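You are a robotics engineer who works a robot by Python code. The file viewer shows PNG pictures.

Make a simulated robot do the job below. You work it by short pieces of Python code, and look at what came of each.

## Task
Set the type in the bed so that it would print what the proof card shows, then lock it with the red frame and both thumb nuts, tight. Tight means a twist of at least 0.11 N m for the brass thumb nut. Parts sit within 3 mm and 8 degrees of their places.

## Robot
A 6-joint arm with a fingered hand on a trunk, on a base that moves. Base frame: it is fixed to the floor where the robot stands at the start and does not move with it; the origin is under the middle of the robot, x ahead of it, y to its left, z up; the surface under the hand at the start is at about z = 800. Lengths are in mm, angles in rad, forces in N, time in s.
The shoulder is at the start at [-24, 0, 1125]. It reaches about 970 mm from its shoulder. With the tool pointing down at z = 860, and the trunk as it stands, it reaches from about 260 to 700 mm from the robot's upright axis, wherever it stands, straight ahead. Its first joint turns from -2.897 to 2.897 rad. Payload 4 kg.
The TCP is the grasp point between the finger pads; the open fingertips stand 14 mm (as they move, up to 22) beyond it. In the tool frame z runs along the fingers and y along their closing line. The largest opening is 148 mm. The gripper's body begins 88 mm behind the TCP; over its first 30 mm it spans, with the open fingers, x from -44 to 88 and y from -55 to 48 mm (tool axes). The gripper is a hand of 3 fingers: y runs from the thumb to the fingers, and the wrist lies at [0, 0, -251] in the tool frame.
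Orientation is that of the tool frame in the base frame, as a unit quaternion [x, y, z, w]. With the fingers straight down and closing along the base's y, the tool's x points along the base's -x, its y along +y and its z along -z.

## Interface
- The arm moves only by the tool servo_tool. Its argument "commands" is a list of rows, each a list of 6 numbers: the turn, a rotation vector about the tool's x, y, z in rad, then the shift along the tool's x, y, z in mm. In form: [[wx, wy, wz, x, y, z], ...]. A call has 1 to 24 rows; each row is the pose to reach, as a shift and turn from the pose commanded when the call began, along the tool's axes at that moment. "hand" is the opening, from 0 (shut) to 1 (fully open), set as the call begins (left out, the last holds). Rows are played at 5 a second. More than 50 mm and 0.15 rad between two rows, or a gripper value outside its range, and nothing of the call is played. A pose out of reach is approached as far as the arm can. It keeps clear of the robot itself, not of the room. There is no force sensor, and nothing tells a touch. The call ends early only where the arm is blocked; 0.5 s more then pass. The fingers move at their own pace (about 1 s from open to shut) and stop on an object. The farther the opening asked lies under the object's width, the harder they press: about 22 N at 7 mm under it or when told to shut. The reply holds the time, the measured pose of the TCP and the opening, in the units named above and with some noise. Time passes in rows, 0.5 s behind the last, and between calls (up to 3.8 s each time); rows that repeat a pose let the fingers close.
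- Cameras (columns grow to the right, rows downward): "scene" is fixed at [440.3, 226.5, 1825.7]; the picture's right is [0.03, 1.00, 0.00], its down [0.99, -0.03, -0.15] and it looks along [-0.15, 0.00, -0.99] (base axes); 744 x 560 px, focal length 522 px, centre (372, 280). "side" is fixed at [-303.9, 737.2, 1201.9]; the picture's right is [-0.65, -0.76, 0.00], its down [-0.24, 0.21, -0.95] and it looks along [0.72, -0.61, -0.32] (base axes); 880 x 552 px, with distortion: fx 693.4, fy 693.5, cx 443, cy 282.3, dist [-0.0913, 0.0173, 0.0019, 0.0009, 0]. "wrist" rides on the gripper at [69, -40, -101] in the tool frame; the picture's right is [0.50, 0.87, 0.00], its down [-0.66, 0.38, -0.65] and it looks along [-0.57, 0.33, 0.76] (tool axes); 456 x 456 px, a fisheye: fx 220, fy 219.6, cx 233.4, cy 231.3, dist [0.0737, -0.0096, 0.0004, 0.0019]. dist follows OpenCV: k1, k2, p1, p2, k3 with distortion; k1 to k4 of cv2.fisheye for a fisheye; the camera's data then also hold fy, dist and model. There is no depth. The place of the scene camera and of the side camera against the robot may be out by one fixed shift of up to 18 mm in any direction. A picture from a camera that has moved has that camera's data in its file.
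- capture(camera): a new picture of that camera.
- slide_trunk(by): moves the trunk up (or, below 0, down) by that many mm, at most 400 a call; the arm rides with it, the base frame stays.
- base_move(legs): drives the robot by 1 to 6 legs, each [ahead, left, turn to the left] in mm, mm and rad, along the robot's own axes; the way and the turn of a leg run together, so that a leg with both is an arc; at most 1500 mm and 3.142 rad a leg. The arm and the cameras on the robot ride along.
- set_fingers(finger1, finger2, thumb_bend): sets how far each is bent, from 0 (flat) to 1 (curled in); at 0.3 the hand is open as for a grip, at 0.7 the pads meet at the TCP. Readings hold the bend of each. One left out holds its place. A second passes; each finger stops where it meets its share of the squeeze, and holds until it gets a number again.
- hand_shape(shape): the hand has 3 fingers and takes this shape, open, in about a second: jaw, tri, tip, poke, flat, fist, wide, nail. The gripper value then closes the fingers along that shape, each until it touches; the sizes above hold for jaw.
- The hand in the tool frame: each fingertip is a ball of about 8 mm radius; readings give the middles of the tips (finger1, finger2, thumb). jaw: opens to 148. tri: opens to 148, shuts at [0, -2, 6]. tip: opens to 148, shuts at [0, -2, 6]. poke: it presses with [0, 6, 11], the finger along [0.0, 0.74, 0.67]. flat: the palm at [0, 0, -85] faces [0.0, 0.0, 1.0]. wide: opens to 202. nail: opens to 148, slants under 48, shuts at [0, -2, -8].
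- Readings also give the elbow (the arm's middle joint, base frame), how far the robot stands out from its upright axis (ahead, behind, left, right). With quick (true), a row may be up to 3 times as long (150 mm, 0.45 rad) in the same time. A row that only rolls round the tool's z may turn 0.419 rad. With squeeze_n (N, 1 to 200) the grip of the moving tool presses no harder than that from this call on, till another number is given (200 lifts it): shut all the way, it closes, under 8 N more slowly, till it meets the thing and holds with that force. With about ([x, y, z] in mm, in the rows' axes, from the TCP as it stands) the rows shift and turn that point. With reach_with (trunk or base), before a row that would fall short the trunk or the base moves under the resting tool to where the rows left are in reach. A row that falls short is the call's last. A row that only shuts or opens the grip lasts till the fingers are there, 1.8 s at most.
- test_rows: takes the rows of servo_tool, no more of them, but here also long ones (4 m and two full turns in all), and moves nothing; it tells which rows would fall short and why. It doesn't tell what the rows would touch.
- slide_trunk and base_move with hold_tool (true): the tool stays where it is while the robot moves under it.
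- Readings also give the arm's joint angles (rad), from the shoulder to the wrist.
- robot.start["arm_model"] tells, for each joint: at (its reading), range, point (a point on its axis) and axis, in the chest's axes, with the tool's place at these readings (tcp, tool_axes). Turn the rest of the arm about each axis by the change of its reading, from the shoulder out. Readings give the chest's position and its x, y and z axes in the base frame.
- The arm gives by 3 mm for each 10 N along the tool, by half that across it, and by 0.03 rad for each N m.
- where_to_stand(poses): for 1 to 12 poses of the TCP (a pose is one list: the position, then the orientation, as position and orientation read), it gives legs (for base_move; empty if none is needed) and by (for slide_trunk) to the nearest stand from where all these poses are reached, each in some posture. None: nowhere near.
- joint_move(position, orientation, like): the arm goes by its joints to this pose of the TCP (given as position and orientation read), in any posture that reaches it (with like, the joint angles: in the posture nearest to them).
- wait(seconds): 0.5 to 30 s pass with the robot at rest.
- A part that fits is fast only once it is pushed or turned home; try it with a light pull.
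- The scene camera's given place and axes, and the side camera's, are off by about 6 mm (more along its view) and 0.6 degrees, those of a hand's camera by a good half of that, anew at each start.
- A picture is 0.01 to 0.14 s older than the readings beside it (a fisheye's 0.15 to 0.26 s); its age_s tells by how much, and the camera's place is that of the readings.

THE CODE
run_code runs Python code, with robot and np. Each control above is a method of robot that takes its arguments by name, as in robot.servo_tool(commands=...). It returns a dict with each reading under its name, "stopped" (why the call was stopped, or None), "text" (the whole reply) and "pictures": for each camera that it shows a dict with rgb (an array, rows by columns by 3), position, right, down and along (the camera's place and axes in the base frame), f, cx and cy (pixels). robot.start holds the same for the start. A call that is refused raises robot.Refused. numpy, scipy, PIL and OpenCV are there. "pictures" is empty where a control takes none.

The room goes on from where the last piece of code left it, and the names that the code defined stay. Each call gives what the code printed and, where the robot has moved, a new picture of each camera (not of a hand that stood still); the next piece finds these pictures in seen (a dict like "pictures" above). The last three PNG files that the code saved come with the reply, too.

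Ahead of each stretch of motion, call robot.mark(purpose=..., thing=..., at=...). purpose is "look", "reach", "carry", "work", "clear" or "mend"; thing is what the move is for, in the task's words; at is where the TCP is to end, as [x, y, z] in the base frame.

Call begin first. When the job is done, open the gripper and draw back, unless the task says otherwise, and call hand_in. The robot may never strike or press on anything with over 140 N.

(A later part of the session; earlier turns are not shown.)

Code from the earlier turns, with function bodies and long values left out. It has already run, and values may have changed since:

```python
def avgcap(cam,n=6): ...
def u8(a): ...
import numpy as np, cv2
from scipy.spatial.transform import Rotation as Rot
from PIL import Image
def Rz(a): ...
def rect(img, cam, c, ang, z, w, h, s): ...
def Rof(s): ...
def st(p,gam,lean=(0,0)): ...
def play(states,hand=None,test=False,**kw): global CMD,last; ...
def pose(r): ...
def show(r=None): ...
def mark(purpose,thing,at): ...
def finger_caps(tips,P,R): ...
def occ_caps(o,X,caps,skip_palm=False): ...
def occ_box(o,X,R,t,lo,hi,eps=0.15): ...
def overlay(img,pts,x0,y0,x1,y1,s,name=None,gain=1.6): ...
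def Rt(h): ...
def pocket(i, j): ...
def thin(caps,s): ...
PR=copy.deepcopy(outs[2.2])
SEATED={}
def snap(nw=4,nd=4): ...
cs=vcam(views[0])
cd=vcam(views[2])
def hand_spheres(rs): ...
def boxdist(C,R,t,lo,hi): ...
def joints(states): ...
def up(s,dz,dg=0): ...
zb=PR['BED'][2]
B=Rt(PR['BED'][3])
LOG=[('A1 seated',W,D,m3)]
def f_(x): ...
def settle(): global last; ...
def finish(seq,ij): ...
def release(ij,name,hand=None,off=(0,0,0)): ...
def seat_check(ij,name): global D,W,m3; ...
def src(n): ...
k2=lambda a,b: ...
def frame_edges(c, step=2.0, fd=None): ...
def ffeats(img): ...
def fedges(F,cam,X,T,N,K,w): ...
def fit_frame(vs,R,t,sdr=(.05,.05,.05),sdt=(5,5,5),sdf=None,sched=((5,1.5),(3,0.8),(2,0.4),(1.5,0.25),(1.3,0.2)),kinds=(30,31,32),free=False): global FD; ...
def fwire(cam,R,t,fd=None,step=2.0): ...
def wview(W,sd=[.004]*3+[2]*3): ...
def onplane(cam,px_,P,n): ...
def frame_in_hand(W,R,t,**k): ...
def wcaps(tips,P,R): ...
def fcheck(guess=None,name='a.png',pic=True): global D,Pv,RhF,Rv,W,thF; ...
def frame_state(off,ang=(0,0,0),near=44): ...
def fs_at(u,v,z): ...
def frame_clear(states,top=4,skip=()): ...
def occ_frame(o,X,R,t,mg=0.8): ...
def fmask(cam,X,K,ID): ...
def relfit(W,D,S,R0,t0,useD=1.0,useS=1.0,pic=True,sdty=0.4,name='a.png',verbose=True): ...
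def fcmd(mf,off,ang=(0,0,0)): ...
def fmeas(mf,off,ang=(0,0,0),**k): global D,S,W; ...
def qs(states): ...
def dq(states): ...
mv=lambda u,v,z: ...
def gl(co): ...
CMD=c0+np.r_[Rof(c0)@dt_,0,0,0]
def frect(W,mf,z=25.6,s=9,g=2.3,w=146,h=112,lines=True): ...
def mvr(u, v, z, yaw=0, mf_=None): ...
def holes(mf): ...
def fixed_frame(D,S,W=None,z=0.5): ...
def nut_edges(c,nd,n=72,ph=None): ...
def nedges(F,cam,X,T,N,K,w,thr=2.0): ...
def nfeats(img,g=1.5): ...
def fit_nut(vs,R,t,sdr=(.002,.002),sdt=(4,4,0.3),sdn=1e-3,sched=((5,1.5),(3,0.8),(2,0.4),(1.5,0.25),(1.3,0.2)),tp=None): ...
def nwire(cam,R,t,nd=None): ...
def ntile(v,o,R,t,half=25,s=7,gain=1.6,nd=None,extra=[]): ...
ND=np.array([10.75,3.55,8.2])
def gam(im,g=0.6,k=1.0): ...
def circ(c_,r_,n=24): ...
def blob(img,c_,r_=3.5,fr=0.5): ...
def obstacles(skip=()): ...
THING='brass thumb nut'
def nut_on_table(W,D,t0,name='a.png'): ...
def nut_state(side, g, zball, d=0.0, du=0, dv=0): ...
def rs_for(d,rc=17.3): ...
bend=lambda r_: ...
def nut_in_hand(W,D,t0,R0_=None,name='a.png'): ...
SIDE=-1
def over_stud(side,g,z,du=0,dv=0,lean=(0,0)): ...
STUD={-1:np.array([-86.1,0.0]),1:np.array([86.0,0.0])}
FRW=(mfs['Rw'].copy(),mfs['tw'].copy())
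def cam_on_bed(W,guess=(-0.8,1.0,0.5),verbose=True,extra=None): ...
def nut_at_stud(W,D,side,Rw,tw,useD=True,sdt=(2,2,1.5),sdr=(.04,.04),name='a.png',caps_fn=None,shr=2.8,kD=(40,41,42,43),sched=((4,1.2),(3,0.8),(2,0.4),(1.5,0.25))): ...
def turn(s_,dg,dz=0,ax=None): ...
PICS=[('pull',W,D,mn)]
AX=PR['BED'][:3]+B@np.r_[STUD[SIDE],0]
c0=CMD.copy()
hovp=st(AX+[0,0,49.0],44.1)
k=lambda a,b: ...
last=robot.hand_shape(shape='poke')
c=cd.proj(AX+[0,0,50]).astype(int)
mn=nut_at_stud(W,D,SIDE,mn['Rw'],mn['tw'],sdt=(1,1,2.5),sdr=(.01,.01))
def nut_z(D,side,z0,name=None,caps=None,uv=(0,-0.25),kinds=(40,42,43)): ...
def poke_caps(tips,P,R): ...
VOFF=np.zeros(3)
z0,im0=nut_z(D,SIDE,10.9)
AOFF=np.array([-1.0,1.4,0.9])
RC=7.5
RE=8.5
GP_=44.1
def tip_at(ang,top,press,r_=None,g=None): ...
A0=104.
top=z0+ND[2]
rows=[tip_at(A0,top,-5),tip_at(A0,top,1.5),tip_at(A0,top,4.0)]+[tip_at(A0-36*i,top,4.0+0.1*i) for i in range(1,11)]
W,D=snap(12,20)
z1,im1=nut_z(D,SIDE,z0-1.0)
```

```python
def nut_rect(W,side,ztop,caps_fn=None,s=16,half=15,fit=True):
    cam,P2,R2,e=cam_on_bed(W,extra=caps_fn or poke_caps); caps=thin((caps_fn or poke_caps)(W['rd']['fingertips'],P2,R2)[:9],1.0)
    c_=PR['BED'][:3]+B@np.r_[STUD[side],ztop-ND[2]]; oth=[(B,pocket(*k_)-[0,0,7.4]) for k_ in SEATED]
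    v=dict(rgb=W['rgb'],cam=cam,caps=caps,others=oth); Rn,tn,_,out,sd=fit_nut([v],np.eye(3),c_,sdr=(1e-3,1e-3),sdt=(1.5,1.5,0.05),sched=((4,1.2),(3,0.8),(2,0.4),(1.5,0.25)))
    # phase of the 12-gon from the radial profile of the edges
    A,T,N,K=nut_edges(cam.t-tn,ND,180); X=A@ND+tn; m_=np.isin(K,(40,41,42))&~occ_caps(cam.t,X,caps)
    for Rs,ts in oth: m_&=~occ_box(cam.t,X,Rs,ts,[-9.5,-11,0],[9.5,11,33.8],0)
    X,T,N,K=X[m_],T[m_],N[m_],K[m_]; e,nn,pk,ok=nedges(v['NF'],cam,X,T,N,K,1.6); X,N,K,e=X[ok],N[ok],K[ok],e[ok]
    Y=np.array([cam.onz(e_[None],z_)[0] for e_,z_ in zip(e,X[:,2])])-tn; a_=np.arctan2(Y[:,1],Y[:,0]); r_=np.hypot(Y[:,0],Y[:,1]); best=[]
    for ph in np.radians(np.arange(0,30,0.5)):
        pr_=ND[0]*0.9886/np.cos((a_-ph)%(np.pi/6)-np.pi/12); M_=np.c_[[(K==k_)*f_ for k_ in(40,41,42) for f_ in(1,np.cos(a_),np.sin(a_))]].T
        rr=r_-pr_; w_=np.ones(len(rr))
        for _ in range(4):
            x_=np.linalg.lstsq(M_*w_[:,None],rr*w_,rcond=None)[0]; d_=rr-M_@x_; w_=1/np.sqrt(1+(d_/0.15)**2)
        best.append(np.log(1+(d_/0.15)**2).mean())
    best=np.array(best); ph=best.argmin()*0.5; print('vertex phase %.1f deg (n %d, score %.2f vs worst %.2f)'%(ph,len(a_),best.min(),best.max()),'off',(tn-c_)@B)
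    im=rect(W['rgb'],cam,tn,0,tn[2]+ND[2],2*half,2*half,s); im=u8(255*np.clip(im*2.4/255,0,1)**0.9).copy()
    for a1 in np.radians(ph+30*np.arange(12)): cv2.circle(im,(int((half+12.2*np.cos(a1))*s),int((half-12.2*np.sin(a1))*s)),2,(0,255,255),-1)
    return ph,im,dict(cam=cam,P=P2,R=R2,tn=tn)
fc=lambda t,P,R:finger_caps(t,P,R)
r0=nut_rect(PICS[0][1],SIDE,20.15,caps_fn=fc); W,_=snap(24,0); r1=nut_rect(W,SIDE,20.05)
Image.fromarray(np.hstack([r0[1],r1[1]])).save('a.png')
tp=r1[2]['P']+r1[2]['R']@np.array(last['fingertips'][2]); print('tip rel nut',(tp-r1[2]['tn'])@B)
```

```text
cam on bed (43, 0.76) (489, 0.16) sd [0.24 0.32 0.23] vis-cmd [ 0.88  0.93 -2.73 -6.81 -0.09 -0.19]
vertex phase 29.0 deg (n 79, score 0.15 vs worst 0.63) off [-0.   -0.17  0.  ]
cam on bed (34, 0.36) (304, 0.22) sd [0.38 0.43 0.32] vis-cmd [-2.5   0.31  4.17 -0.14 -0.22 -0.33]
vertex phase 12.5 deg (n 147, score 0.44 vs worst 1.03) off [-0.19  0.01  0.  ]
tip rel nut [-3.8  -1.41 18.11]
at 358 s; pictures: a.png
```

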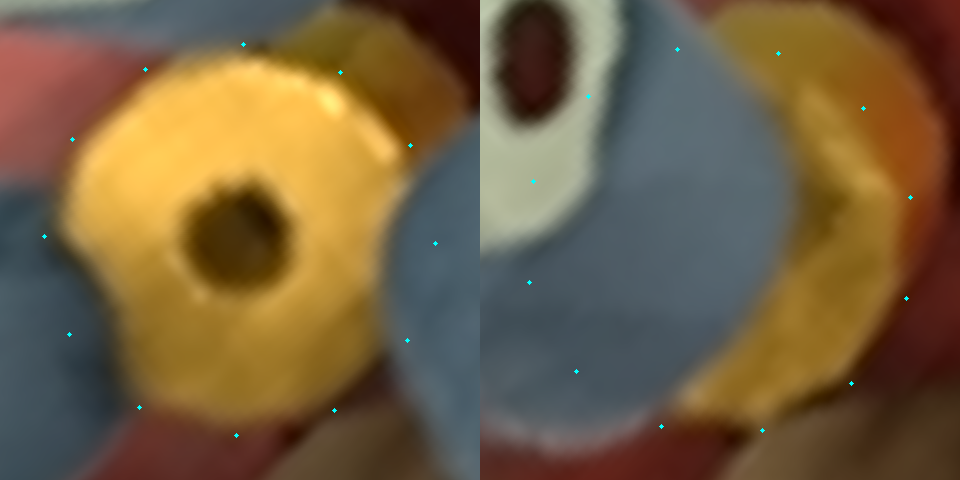

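```python
def state_rep(tag,z0,side=None,pic=True):
    global W,D
    side=SIDE if side is None else side
    settle(); show(); W,D=snap(16,20); z,imd=nut_z(D,side,z0); ph,imw,inf=nut_rect(W,side,z+ND[2]); tp=inf['P']+inf['R']@np.array(last['fingertips'][2]); rel_=tp-inf['tn']-[0,0,ND[2]]
    print(tag,'tip r %.1f az %.0f above top %.1f'%(np.hypot(*rel_[:2]),np.degrees(np.arctan2(rel_[1],rel_[0])),rel_[2])); PICS.append((tag,W,D,last,z,ph,inf,CMD.copy()))
    im=np.hstack([cv2.resize(imd,(480,480)),imw])
    if pic: Image.fromarray(im).save('a.png')
    return z,ph,im
top=20.1; mark('mend',THING,tip_at(104,top,5,11))
play([tip_at(104,top,0.5),tip_at(104,top,-3,9.5),tip_at(104,top,-3,11.0)])
z1,ph1,im1=state_rep('lifted',10.9)
```

```text
t 360.1 cmd [292.87 141.24 857.64  44.1    0.     0.  ] meas-cmd [-1.77 -1.44 -0.64 -0.21 -0.1  -0.13] gap 0.0 tips [[15.6, 10.0, -33.3], [-15.7, 9.0, -32.8], [0.8, -0.3, 6.1]] q [0.11, 0.365, 0.0, 2.41, 0.065, 0.232, 1.155] chest [-67.2, 177.7, 1129.0]
nut bottom z 10.84 top 20.04 sd 0.17 {40: (12, 0.25, 0.25), 42: (36, 0.06, 0.15), 43: (2, -1.27, 1.27)}
cam on bed (37, 0.28) (321, 0.22) sd [0.38 0.44 0.31] vis-cmd [-1.06  0.95  1.83 -0.1  -0.15 -0.44]
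vertex phase 11.5 deg (n 132, score 0.23 vs worst 0.81) off [-0.27  0.09  0.  ]
lifted tip r 10.6 az 101 above top 12.4
at 360 s; pictures: scene, wrist, side, a.png
```

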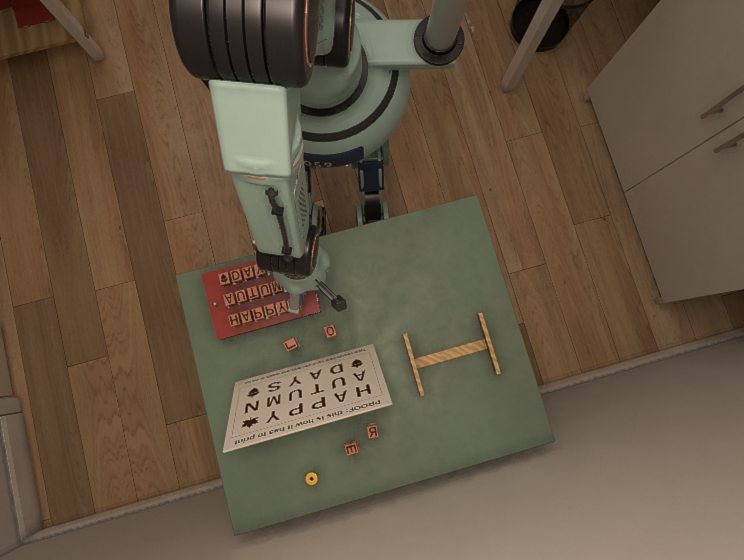

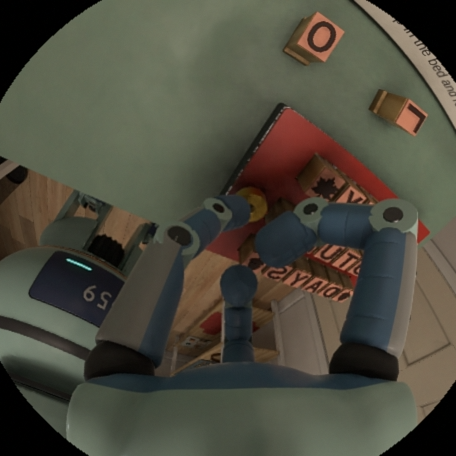

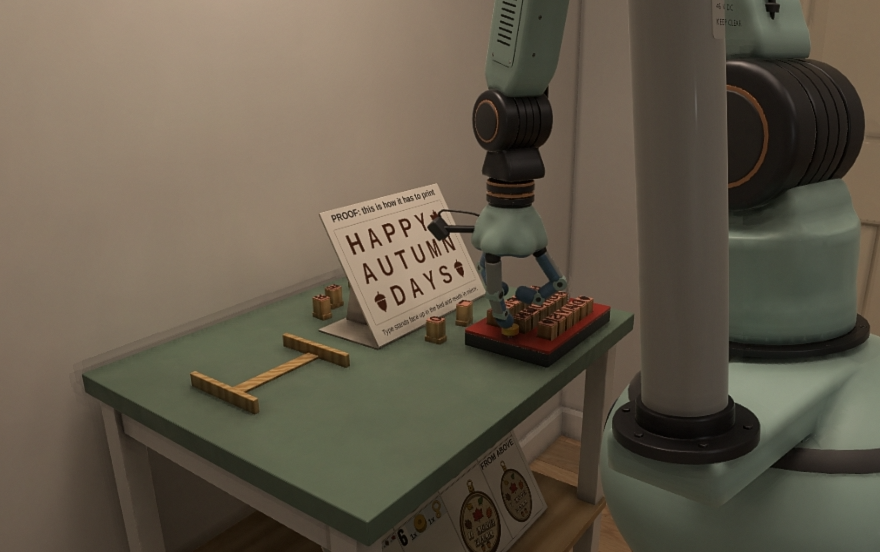

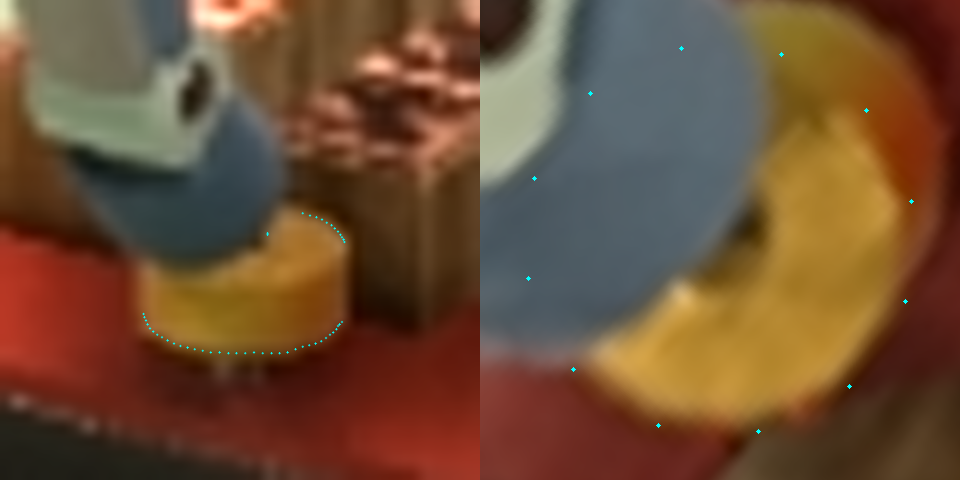

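```python
L2=[l for l in LOG if len(l)==2 and isinstance(l[1],dict) and 'joint angles' in l[1]]
for c_,r_ in L2[-7:]+[(CMD,PICS[1][3]),(CMD,last)]: print(r_['clock'],r_['robot x, y, heading'],r_['trunk travel left (down, up)'],r_['chest position'],r_['chest axes'][0],r_['position'],r_['fingertips'][2])
print(L2[-2][1]['text'])
ch=np.array([l[1]['chest position'] for l in L2[40:]]); print(ch.min(0),ch.max(0))
```

```text
345.5 [-10.3, 176.0, -0.002] [-275.0, 42.0] [-65.5, 176.8, 1128.6] [0.9912, -0.0016, -0.1323] [294.7, 135.6, 853.4] [0.1, -12.5, 7.6]
347.0 [-10.3, 176.0, -0.002] [-275.0, 42.0] [-65.5, 176.8, 1128.6] [0.9912, -0.0016, -0.1323] [294.9, 136.9, 848.9] [0.1, -12.5, 7.6]
348.5 [-10.3, 176.0, -0.002] [-275.0, 42.0] [-65.7, 176.8, 1128.6] [0.9912, -0.0016, -0.1321] [293.0, 136.3, 845.3] [0.1, -12.5, 7.6]
350.0 [-10.3, 176.0, -0.002] [-275.0, 42.0] [-65.6, 176.9, 1128.6] [0.9912, -0.0016, -0.1323] [294.5, 136.8, 846.2] [0.1, -12.5, 7.6]
352.6 [-10.3, 176.0, -0.002] [-275.0, 42.0] [-65.6, 176.8, 1128.6] [0.9912, -0.0016, -0.1322] [292.6, 130.4, 869.0] [-0.2, -19.2, 6.9]
357.8 [-10.4, 176.0, -0.002] [-275.0, 42.0] [-67.0, 177.1, 1130.8] [0.9913, -0.0016, -0.1317] [290.8, 136.5, 853.1] [-0.3, 3.4, 3.0]
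359.6 [-10.3, 176.1, -0.002] [-275.0, 42.0] [-67.2, 177.7, 1129.0] [0.9912, -0.0015, -0.1323] [291.0, 139.9, 856.9] [-0.3, -2.4, 8.4]
358.3 [-10.3, 176.0, -0.002] [-275.0, 42.0] [-66.9, 177.0, 1130.8] [0.9913, -0.0016, -0.1317] [290.1, 136.1, 852.9] [0.3, 2.8, 4.0]
360.1 [-10.3, 176.0, -0.002] [-275.0, 42.0] [-67.2, 177.7, 1129.0] [0.9912, -0.0016, -0.1322] [291.1, 139.8, 857.0] [0.8, -0.3, 6.1]
clock: 357.8
position: [290.8, 136.5, 853.1]
orientation: [0.993, 0.121, 0.001, 0.002]
finger_gap: 0.0
shape: poke
bend: [0.78, 0.78, 0.91]
fingertips: [[15.6, 10.0, -33.3], [-15.7, 9.0, -32.8], [-0.3, 3.4, 3.0]]
joint angles: [0.119, 0.386, 0.0, 2.409, 0.061, 0.215, 1.15]
elbow: [184.1, 157.4, 1428.4]
joints allow a turn about the tool's z of: [1.92, -4.189]
trunk travel left (down, up): [-275.0, 42.0]
robot x, y, heading: [-10.4, 176.0, -0.002]
stands out: [385.0, 278.0, 334.0, 260.0]
chest position: [-67.0, 177.1, 1130.8]
chest axes: [[0.9913, -0.0016, -0.1317], [0.0016, 1.0, 0.0003], [0.1317, -0.0005, 0.9913]]
[ -67.2  176.7 1128.6] [ -65.4  177.7 1130.8]
at 360 s; pictures: none, as the robot has not moved
```

```python
OUT={-1:104.07,1:-75.93}
def rim_at(th_,top,delta,el=32.,side=None,g=None,R_=8.3):
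    # th_: angle from the outward direction (+ = counter-clockwise); delta: interference along the contact normal
    side=SIDE if side is None else side; a_=np.radians(OUT[side]+th_); e_=np.radians(el); dd=R_-(delta-(1.5*np.sin(np.radians(th_))**2 if delta>0 else 0)); r_=10.9+dd*np.cos(e_)
    return st(AX+[r_*np.cos(a_),r_*np.sin(a_),top+dd*np.sin(e_)+6.0]-AOFF,GP_ if g is None else g)
top=20.05
def stroke(top,t0=90,t1=-90,delta=5.5,n=11,drop=0.,el=32.):
    return [rim_at(t0,top,-2.5,el),rim_at(t0-2,top,delta*0.6,el)]+[rim_at(t0+(t1-t0)*(i+0.5)/(n-0.5) if i<n-1 else t1,top-drop*i/n,delta,el) for i in range(n)]
rows=[up(rim_at(50,top,-3,70),2)]+stroke(top)
def poke_clear(states,top_=4,skip=()):
    caps=poke_caps([0,0,[0,0,6.]],np.zeros(3),np.eye(3))[:9]; Sx=np.array([np.r_[a+(b-a)*t_,r_] for a,b,r_ in caps for t_ in np.linspace(0,1,5)]); Sx=np.vstack([Sx,hand_spheres((20,20,20))[-7:]]); O=obstacles(skip); best={}
    for i,s_ in enumerate(states):
        C=Sx[:,:3]@Rof(s_).T+s_[:3]+AOFF
        for n_,(R,t,lo,hi) in O.items():
            d_=(boxdist(C,R,t,lo,hi)-Sx[:,3]); j=d_.argmin()
            if n_ not in best or d_[j]<best[n_][0]: best[n_]=(round(float(d_[j]),1),i,int(j))
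    return sorted(best.items(),key=lambda x:x[1][0])[:top_]
print(poke_clear(rows,5),joints(rows))
mark('work',THING,rows[-1]); play(rows)
z2,ph2,im2=state_rep('stroke1',10.0)
```

```text
[('stud-1', (1.4, 10, 0)), ('bed', (7.1, 8, 0)), ('(1, 5)', (10.9, 13, 0)), ('(2, 5)', (12.5, 1, 0)), ('(0, 5)', (15.6, 13, 0))] j4 2.34..2.44 j5 0.06..0.11 j6 0.19..0.25 j7 1.05..1.17 err 0.0
t 363.8 cmd [309.64 134.11 848.37  44.1    0.     0.  ] meas-cmd [-0.54 -0.61  0.93 -0.21 -0.1  -0.13] gap 0.0 tips [[15.6, 10.0, -33.3], [-15.7, 9.0, -32.8], [0.1, 3.9, 4.5]] q [0.124, 0.414, 0.0, 2.353, 0.068, 0.241, 1.138] chest [-67.0, 177.7, 1129.0]
nut bottom z 10.02 top 19.22 sd 0.13 {40: (20, -0.02, 0.13), 42: (36, 0.39, 0.39), 43: (34, -0.08, 0.35)}
cam on bed (26, 0.41) (431, 0.21) sd [0.46 0.41 0.52] vis-cmd [ 0.11  1.91  2.16 -0.25 -0.12 -0.43]
vertex phase 19.0 deg (n 18, score 0.03 vs worst 0.51) off [ 0.27 -0.12  0.  ]
stroke1 tip r 16.3 az 2 above top 5.9
at 364 s; pictures: scene, wrist, side, a.png
```

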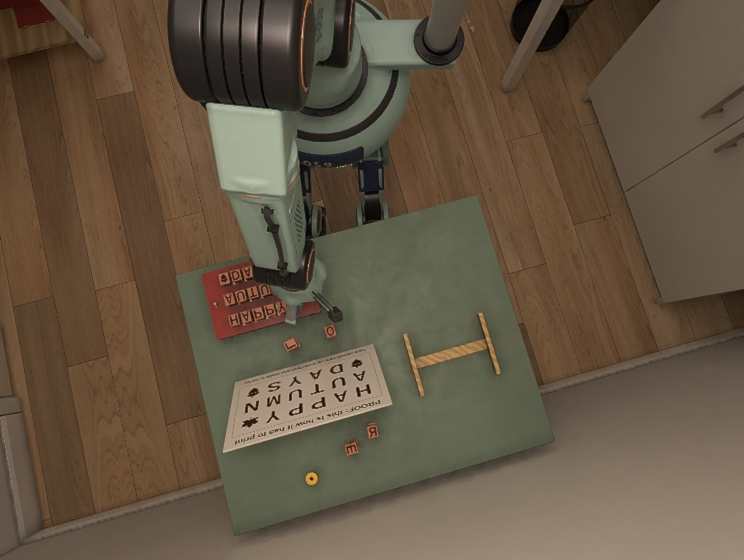

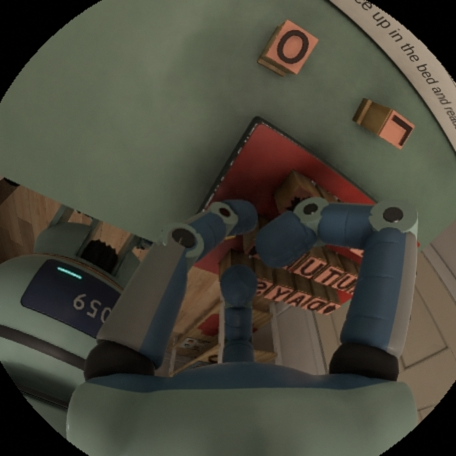

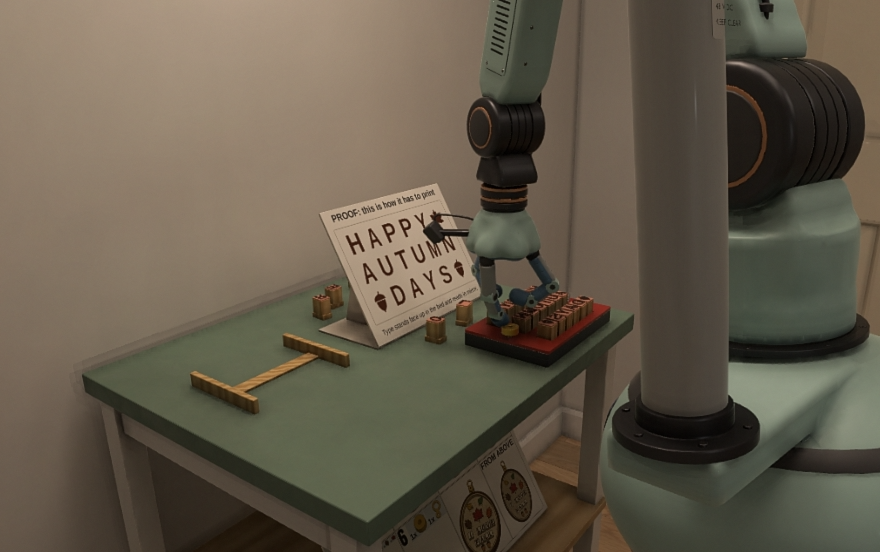

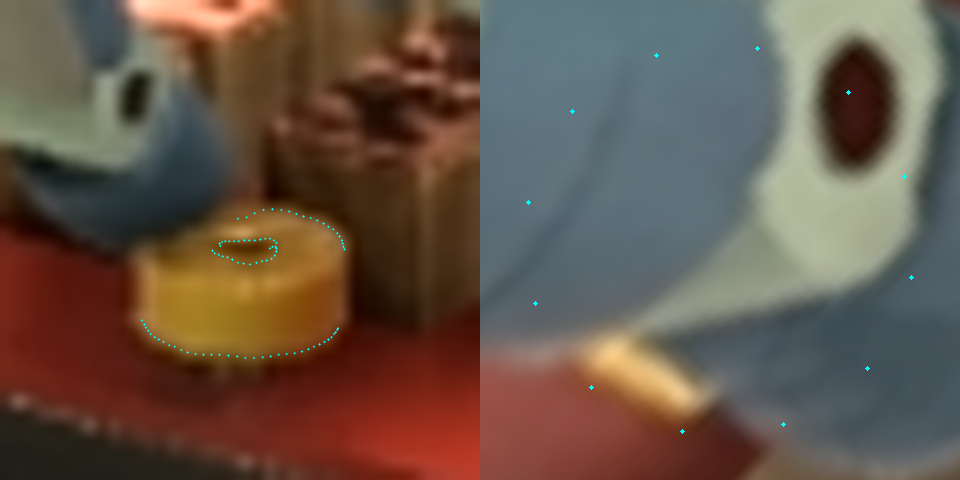

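```python
def hop(top,t1,t0):
    zt=max(top,15.5); a_=rim_at(t1,top,-4,60); c_=rim_at(t0+3,top,-4,60); b_=rim_at(0,top,-4,60); b_[:2]=0.55*b_[:2]+0.45*0.5*(a_[:2]+c_[:2]); b_[2]=max(b_[2]+2.5,zb+zt+13+6-AOFF[2]); return [a_,b_,c_]
def cycle(top,delta=5.5,t0=96,t1=-96,n=8,drop=0.75,el=32.):
    return hop(top,t1,t0)+[rim_at(t0,top,delta*0.75,el)]+[rim_at(t0+(t1-t0)*(i+1)/n,top-drop*(i+1)/n,delta,el) for i in range(n)]
ZLOG=[10.98,10.84,10.1]
def spin(nst,z,drop=0.75,**k):
    global W,D
    rows=[]
    for i in range(nst): rows+=cycle(max(z-drop*i,4.3)+ND[2],drop=drop if z-drop*(i+1)>4.3 else 0,**k)
    print(poke_clear(rows,3,skip=['stud1','stud-1']),joints(rows)); mark('work',THING,rows[-1]); play(rows); show()
    D=avgcap('side',20); z_,im=nut_z(D,SIDE,max(4.3,z-drop*nst)); ZLOG.append(z_); PICS.append(('spin',None,D,last,z_)); return z_,im
z,im=spin(2,10.1); Image.fromarray(im).save('a.png')
```

```text
[('bed', (5.3, 20, 0)), ('(1, 5)', (9.4, 14, 0)), ('(2, 5)', (12.0, 14, 0))] j4 2.34..2.43 j5 0.06..0.11 j6 0.19..0.28 j7 1.05..1.17 err 0.0
t 369.1 cmd [309.92 132.61 846.11  44.1    0.     0.  ] meas-cmd [ 0.48  0.59  0.09 -0.32  0.17 -0.44] gap 0.0 tips [[15.6, 10.0, -33.3], [-15.7, 9.0, -32.8], [0.4, 0.1, 4.4]] q [0.124, 0.421, 0.0, 2.353, 0.08, 0.23, 1.127] chest [-65.8, 177.4, 1129.7]
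nut bottom z 9.05 top 18.25 sd 0.14 {40: (22, -0.03, 0.08), 42: (36, 0.32, 0.32), 43: (32, 0.01, 0.46)}
at 369 s; pictures: scene, wrist, side, a.png
```

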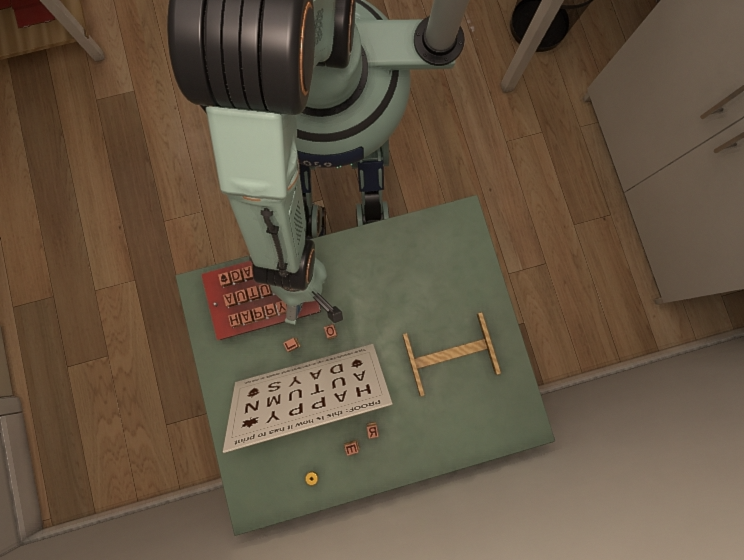

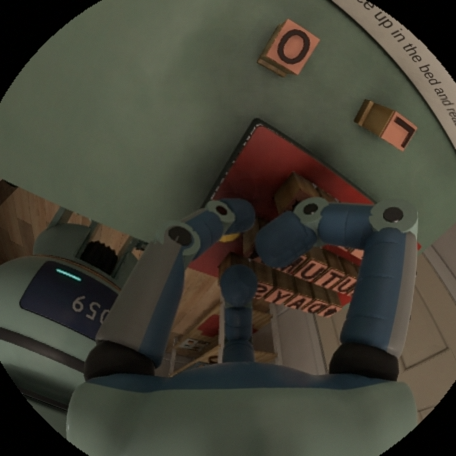

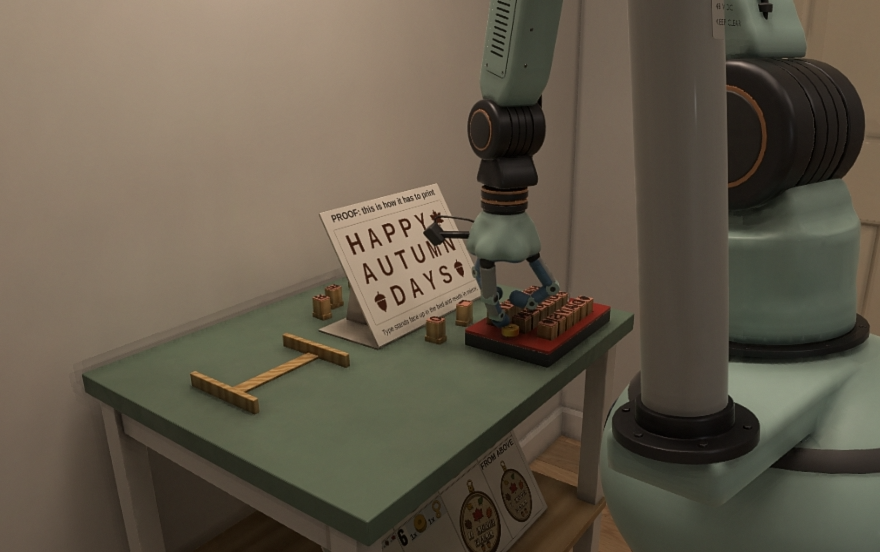

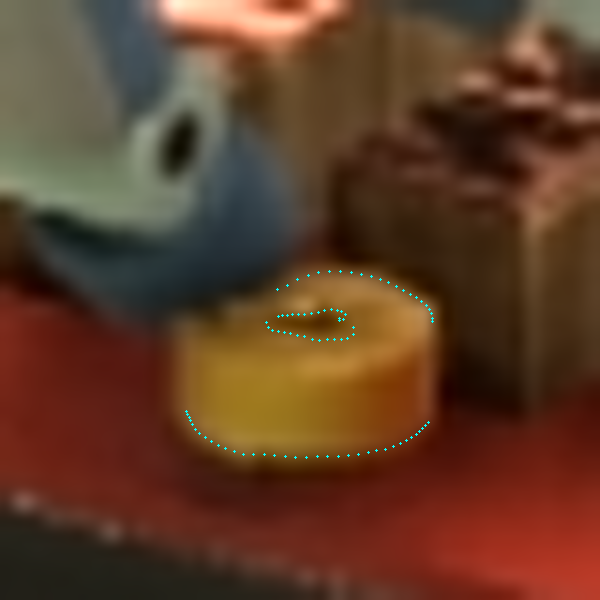

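```python
z,im=spin(2,9.05,drop=0.6,delta=7.0); Image.fromarray(im).save('a.png')
```

```text
[('bed', (3.6, 19, 0)), ('(1, 5)', (9.3, 14, 0)), ('(2, 5)', (11.8, 14, 0))] j4 2.34..2.44 j5 0.06..0.12 j6 0.18..0.27 j7 1.05..1.16 err 0.0
t 374.7 cmd [308.66 132.43 844.56  44.1    0.     0.  ] meas-cmd [-1.66  2.07  0.64 -0.09  0.24 -0.09] gap 0.0 tips [[15.6, 10.0, -33.3], [-15.7, 9.0, -32.8], [0.1, -12.4, 10.5]] q [0.126, 0.422, 0.0, 2.353, 0.091, 0.236, 1.114] chest [-65.8, 177.5, 1128.7]
nut bottom z 5.92 top 15.12 sd 0.28 {40: (8, -0.36, 0.36), 43: (14, -0.51, 0.54)}
at 375 s; pictures: scene, wrist, side, a.png
```

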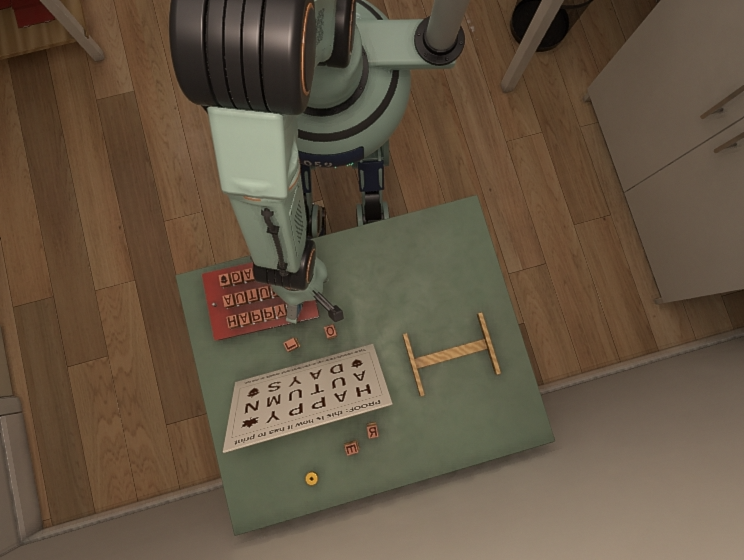

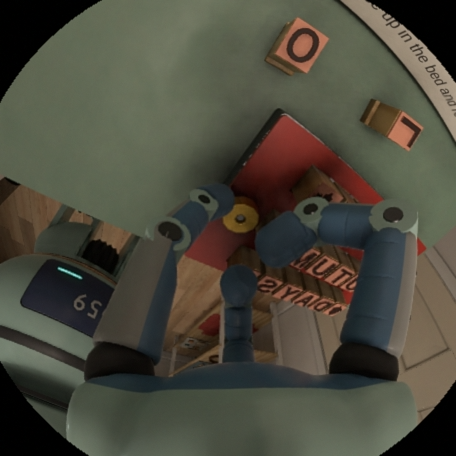

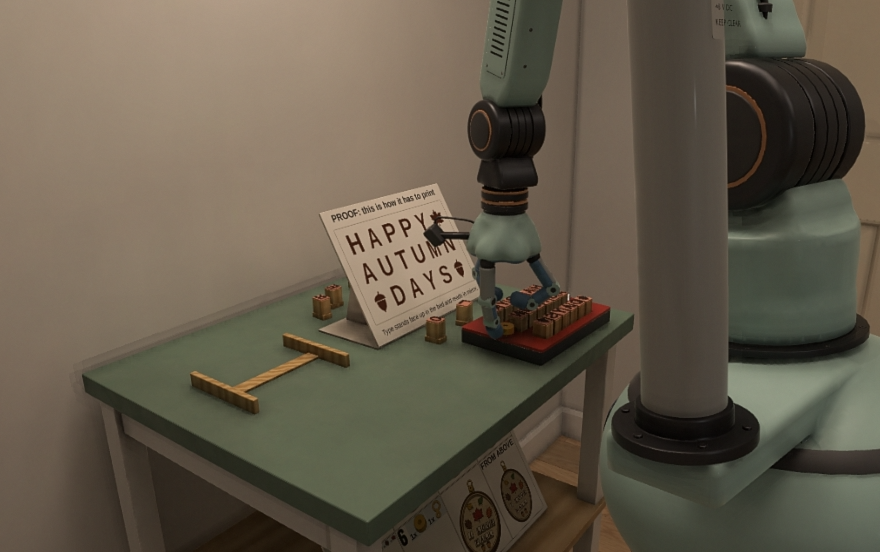

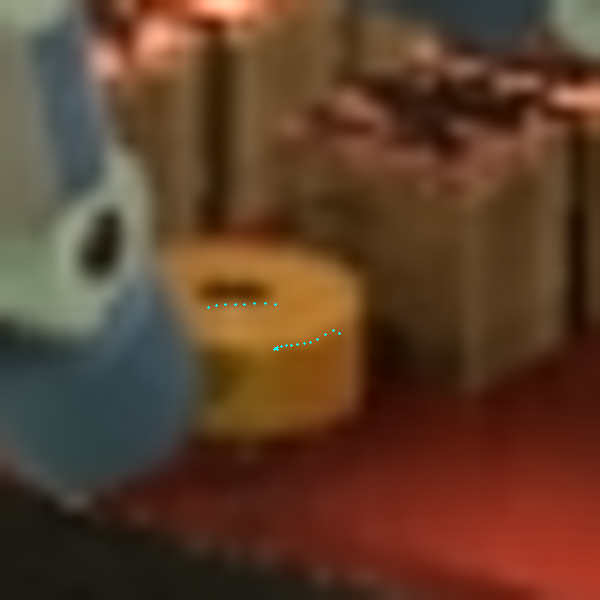

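```python
BED0=PR['BED'].copy(); B0=B.copy(); FRW0=FRW; FREL=(B.T@FRW[0],B.T@(FRW[1]-PR['BED'][:3]))
W,D=snap(16,24); S=avgcap('scene',16); PICS.append(('dragged',W,D,last,S))
def bed_fixed(D,S,guess=None,caps=None,pic='a.png',sched=((8,2),(5,1.5),(3,0.8),(2,0.4),(1.5,0.25)),useS=True):
    # place of the bed from the frame's outline in the two fixed cameras
    P_,R_=pose(last); caps=caps or poke_caps(last['fingertips'],P_,R_); Rg_,tg=guess or FRW
    for it in range(2):
        Bq=Rg_@FREL[0].T; tb_=tg-Bq@FREL[1]; oth=[(Bq,tb_+Bq@(B.T@(pocket(*k_)-PR['BED'][:3]))-[0,0,7.4]) for k_ in SEATED]
        el=np.array(last['elbow']); capS=caps+[(P_+[0,0,250],el,75.),(el,np.array([-30,176,1130.]),80.)]
        vs=[dict(rgb=D['rgb'],cam=cd,caps=caps,others=oth,kinds=(30,31),mask=lambda c,X,K,ID:ID<2)]
        if useS: vs.append(dict(rgb=S['rgb'],cam=cs,caps=capS,others=oth,kinds=(30,31),mask=lambda c,X,K,ID:ID<2,ws=0.7))
        Rg_,tg,_,out,sd=fit_frame(vs,Rg_,tg,sdt=(8,8,0.02),sdr=(1e-4,1e-4,.08),sched=sched if it==0 else sched[2:])
    print('frame moved',(tg-FRW0[1])@B0,'turned',np.degrees(Rot.from_matrix(FRW0[0].T@Rg_).as_rotvec()[2]).round(2),'sd',sd['x'][3:5],[o['rep'] for o in out])
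    if pic:
        c=cd.proj(tg+[0,0,20]).astype(int); i1=overlay(D['rgb'],[(out[0]['e'],(0,255,255))],c[0]-85,c[1]-50,c[0]+85,c[1]+55,5,gain=2); c=cs.proj(tg).astype(int)
        i2=overlay(S['rgb'],[(out[1]['e'],(0,255,255))] if useS else [],c[0]-70,c[1]-52,c[0]+70,c[1]+53,5,gain=1.6); Image.fromarray(np.hstack([i1,i2])).save(pic)
    return Rg_,tg
Rq,tq=bed_fixed(D,S,(Rz(np.radians(-1.8))@FRW[0],FRW[1]+B@[0,3.5,0]))
_=overlay(W['rgb'],[],170,140,310,280,6,'b.png',gain=2.2)
```

```text
frame moved [ 2.3   4.27 -0.01] turned -2.56 sd [0.13 0.1 ] [{300: (25, 0.09, 0.25), 301: (18, 0.0, 0.08), 310: (98, -0.1, 0.11), 311: (37, 0.03, 0.08)}, {300: (16, 0.21, 0.21), 301: (63, 0.01, 0.05), 310: (86, -0.0, 0.13), 311: (10, 0.12, 0.12)}]
at 375 s; pictures: a.png, b.png
```

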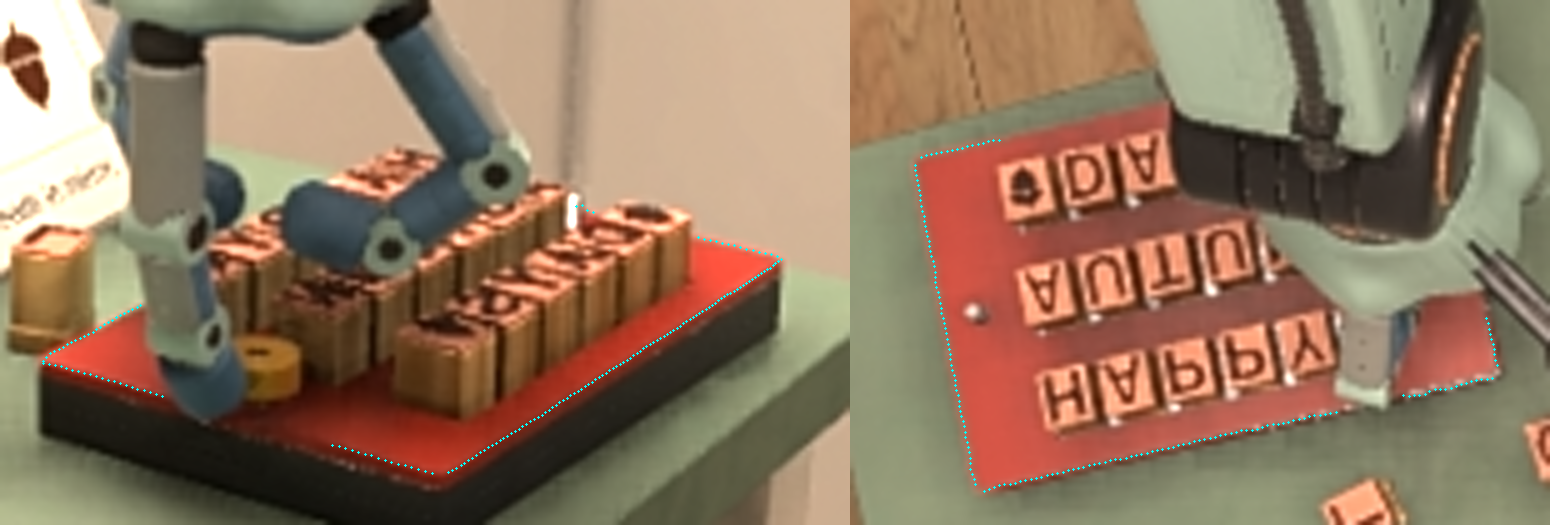

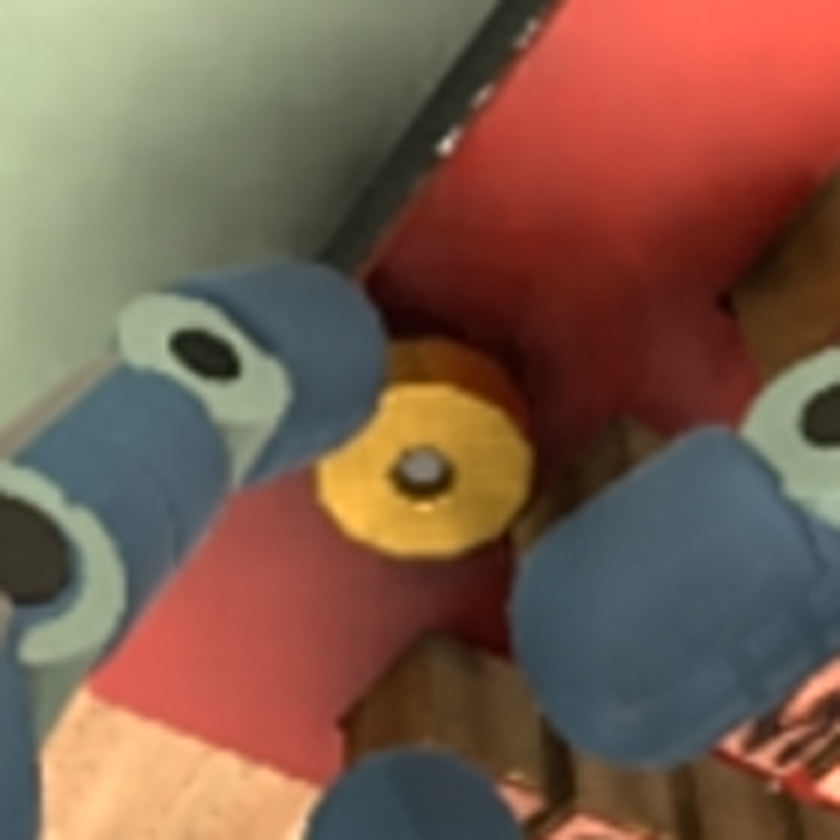

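```python
W,D=snap(12,24); S=avgcap('scene',16)
c=cd.proj(AX+[0,0,14]).astype(int)
i1=overlay(D['rgb'],[],c[0]-30,c[1]-35,c[0]+50,c[1]+25,12,gain=2.2)
Image.fromarray(i1).save('a.png')
Image.fromarray(u8(np.clip(cv2.resize(W['rgb'],None,fx=2,fy=2,interpolation=cv2.INTER_CUBIC)*1.8,0,255))).save('b.png')
Image.fromarray(u8(np.clip(S['rgb']*1.3,0,255))).save('c.png')
```

```text
at 375 s; pictures: a.png, b.png, c.png
```

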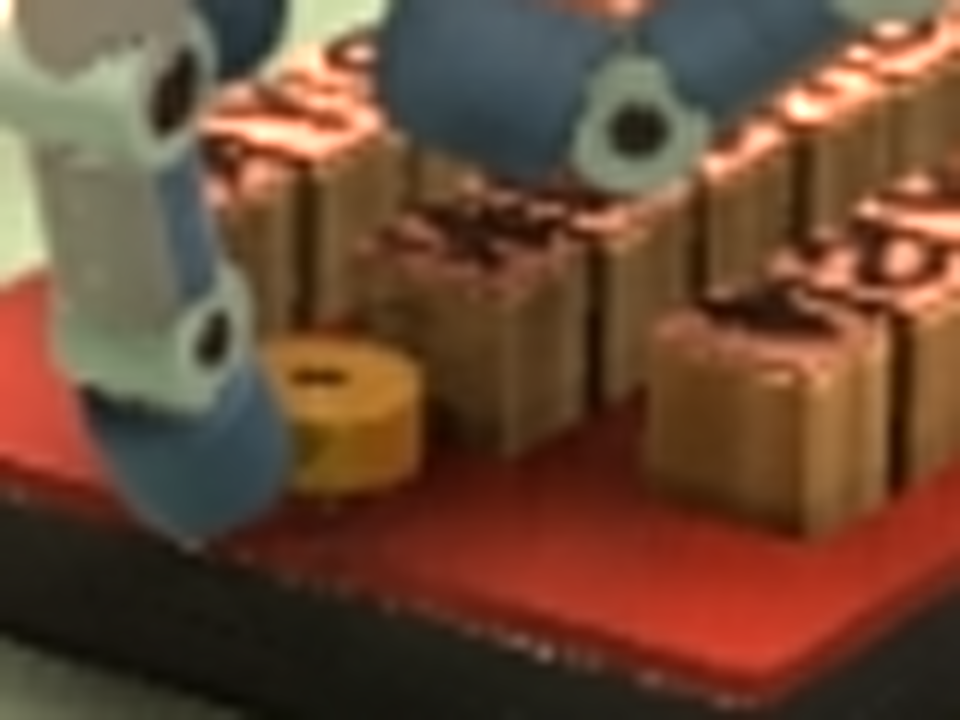

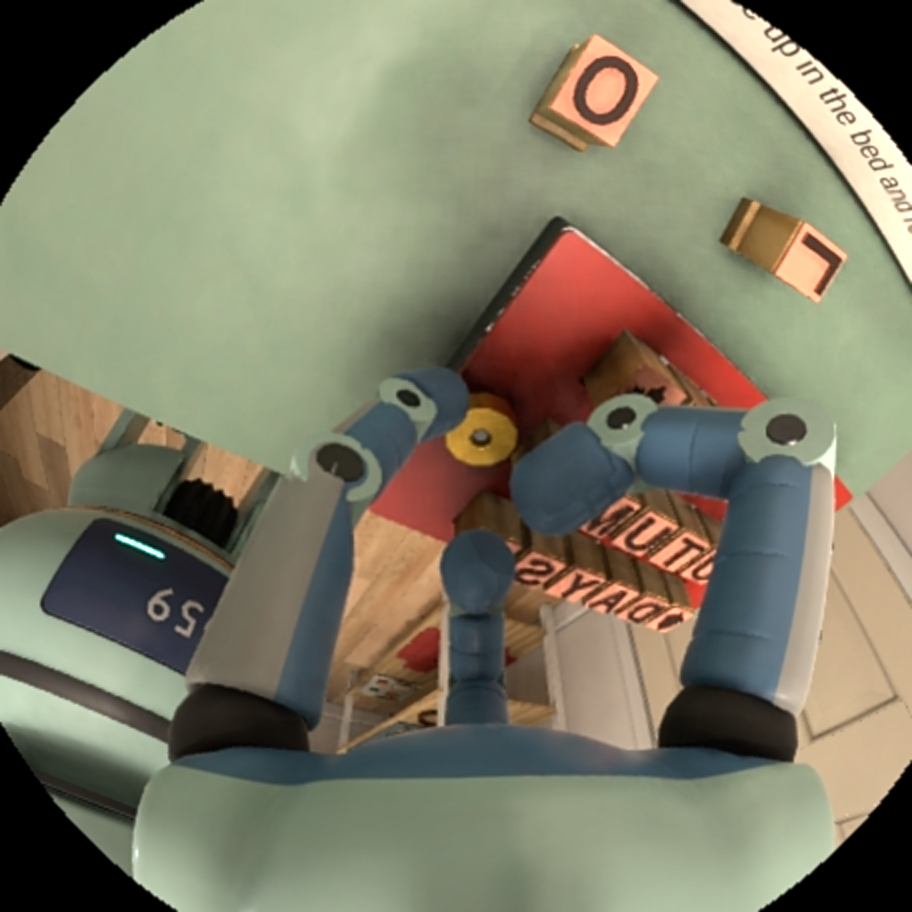

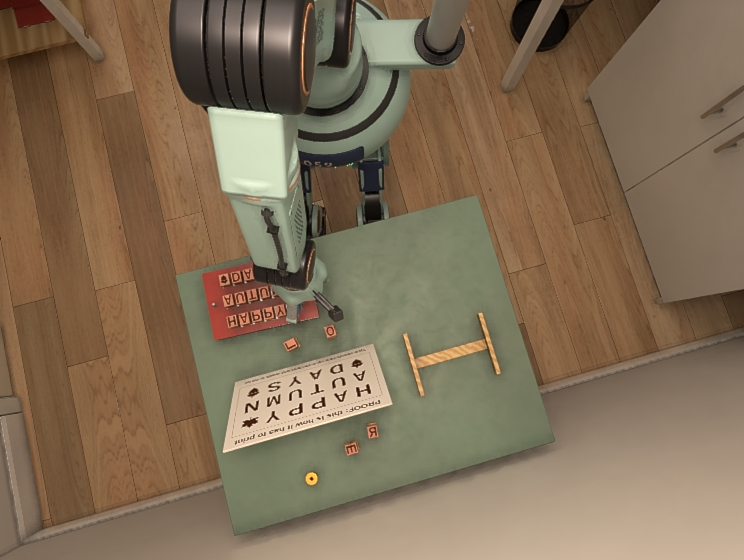

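```python
def set_bed(Rq,tq):
    global B,FRW,AX,OUT,GP_
    Bq=Rq@FREL[0].T; tb_=tq-Bq@FREL[1]; hd=np.degrees(np.arctan2(Bq[1,1],Bq[0,1]))
    PR['BED']=np.r_[tb_[:2],zb,hd]; B=Rt(hd); FRW=(Rq,tq); OUT={-1:hd+90,1:hd-90}; AX=PR['BED'][:3]+B@np.r_[STUD[SIDE],0]
    print('bed',PR['BED'],'AX',AX,'check',np.abs(B-Bq).max())
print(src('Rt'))
Rq,tq=bed_fixed(D,S,(Rq,tq),pic='b.png')
set_bed(Rq,tq)
cam,P2,R2,e=cam_on_bed(W,extra=poke_caps)
for z0 in(9,7,5):
    z,im=nut_z(D,SIDE,z0)
c_=PR['BED'][:3]+B@np.r_[STUD[SIDE],0]
c=cd.proj(c_+[0,0,12]).astype(int)
pts=[(cd.proj(circ(c_+[0,0,4.3],11,40)),(0,255,0)),(cd.proj(circ(c_+[0,0,4.3],3,16)),(255,255,0)),(cd.proj(circ(c_+[0,0,9],11,40)),(0,255,255)),(cd.proj(circ(c_+[0,0,18.2],11,40)),(0,255,255))]
Image.fromarray(np.hstack([overlay(D['rgb'],p_,c[0]-14,c[1]-14,c[0]+14,c[1]+14,25,gain=2.6) for p_ in([],pts)])).save('a.png')
```

```text
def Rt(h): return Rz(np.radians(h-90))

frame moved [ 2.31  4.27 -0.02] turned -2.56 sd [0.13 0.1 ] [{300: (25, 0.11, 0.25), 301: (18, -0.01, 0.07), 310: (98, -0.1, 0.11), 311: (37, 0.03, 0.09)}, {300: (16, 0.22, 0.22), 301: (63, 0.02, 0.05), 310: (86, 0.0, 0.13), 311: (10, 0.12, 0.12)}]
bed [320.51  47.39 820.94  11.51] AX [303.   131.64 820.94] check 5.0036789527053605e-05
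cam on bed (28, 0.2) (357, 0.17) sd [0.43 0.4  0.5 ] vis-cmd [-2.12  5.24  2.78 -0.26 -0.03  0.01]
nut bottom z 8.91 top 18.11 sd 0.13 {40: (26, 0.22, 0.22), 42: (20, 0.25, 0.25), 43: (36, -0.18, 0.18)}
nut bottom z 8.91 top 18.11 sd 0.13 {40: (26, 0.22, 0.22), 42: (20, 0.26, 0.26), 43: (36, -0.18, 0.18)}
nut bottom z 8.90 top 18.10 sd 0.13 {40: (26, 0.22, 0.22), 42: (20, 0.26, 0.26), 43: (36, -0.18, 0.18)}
at 375 s; pictures: b.png, a.png
```

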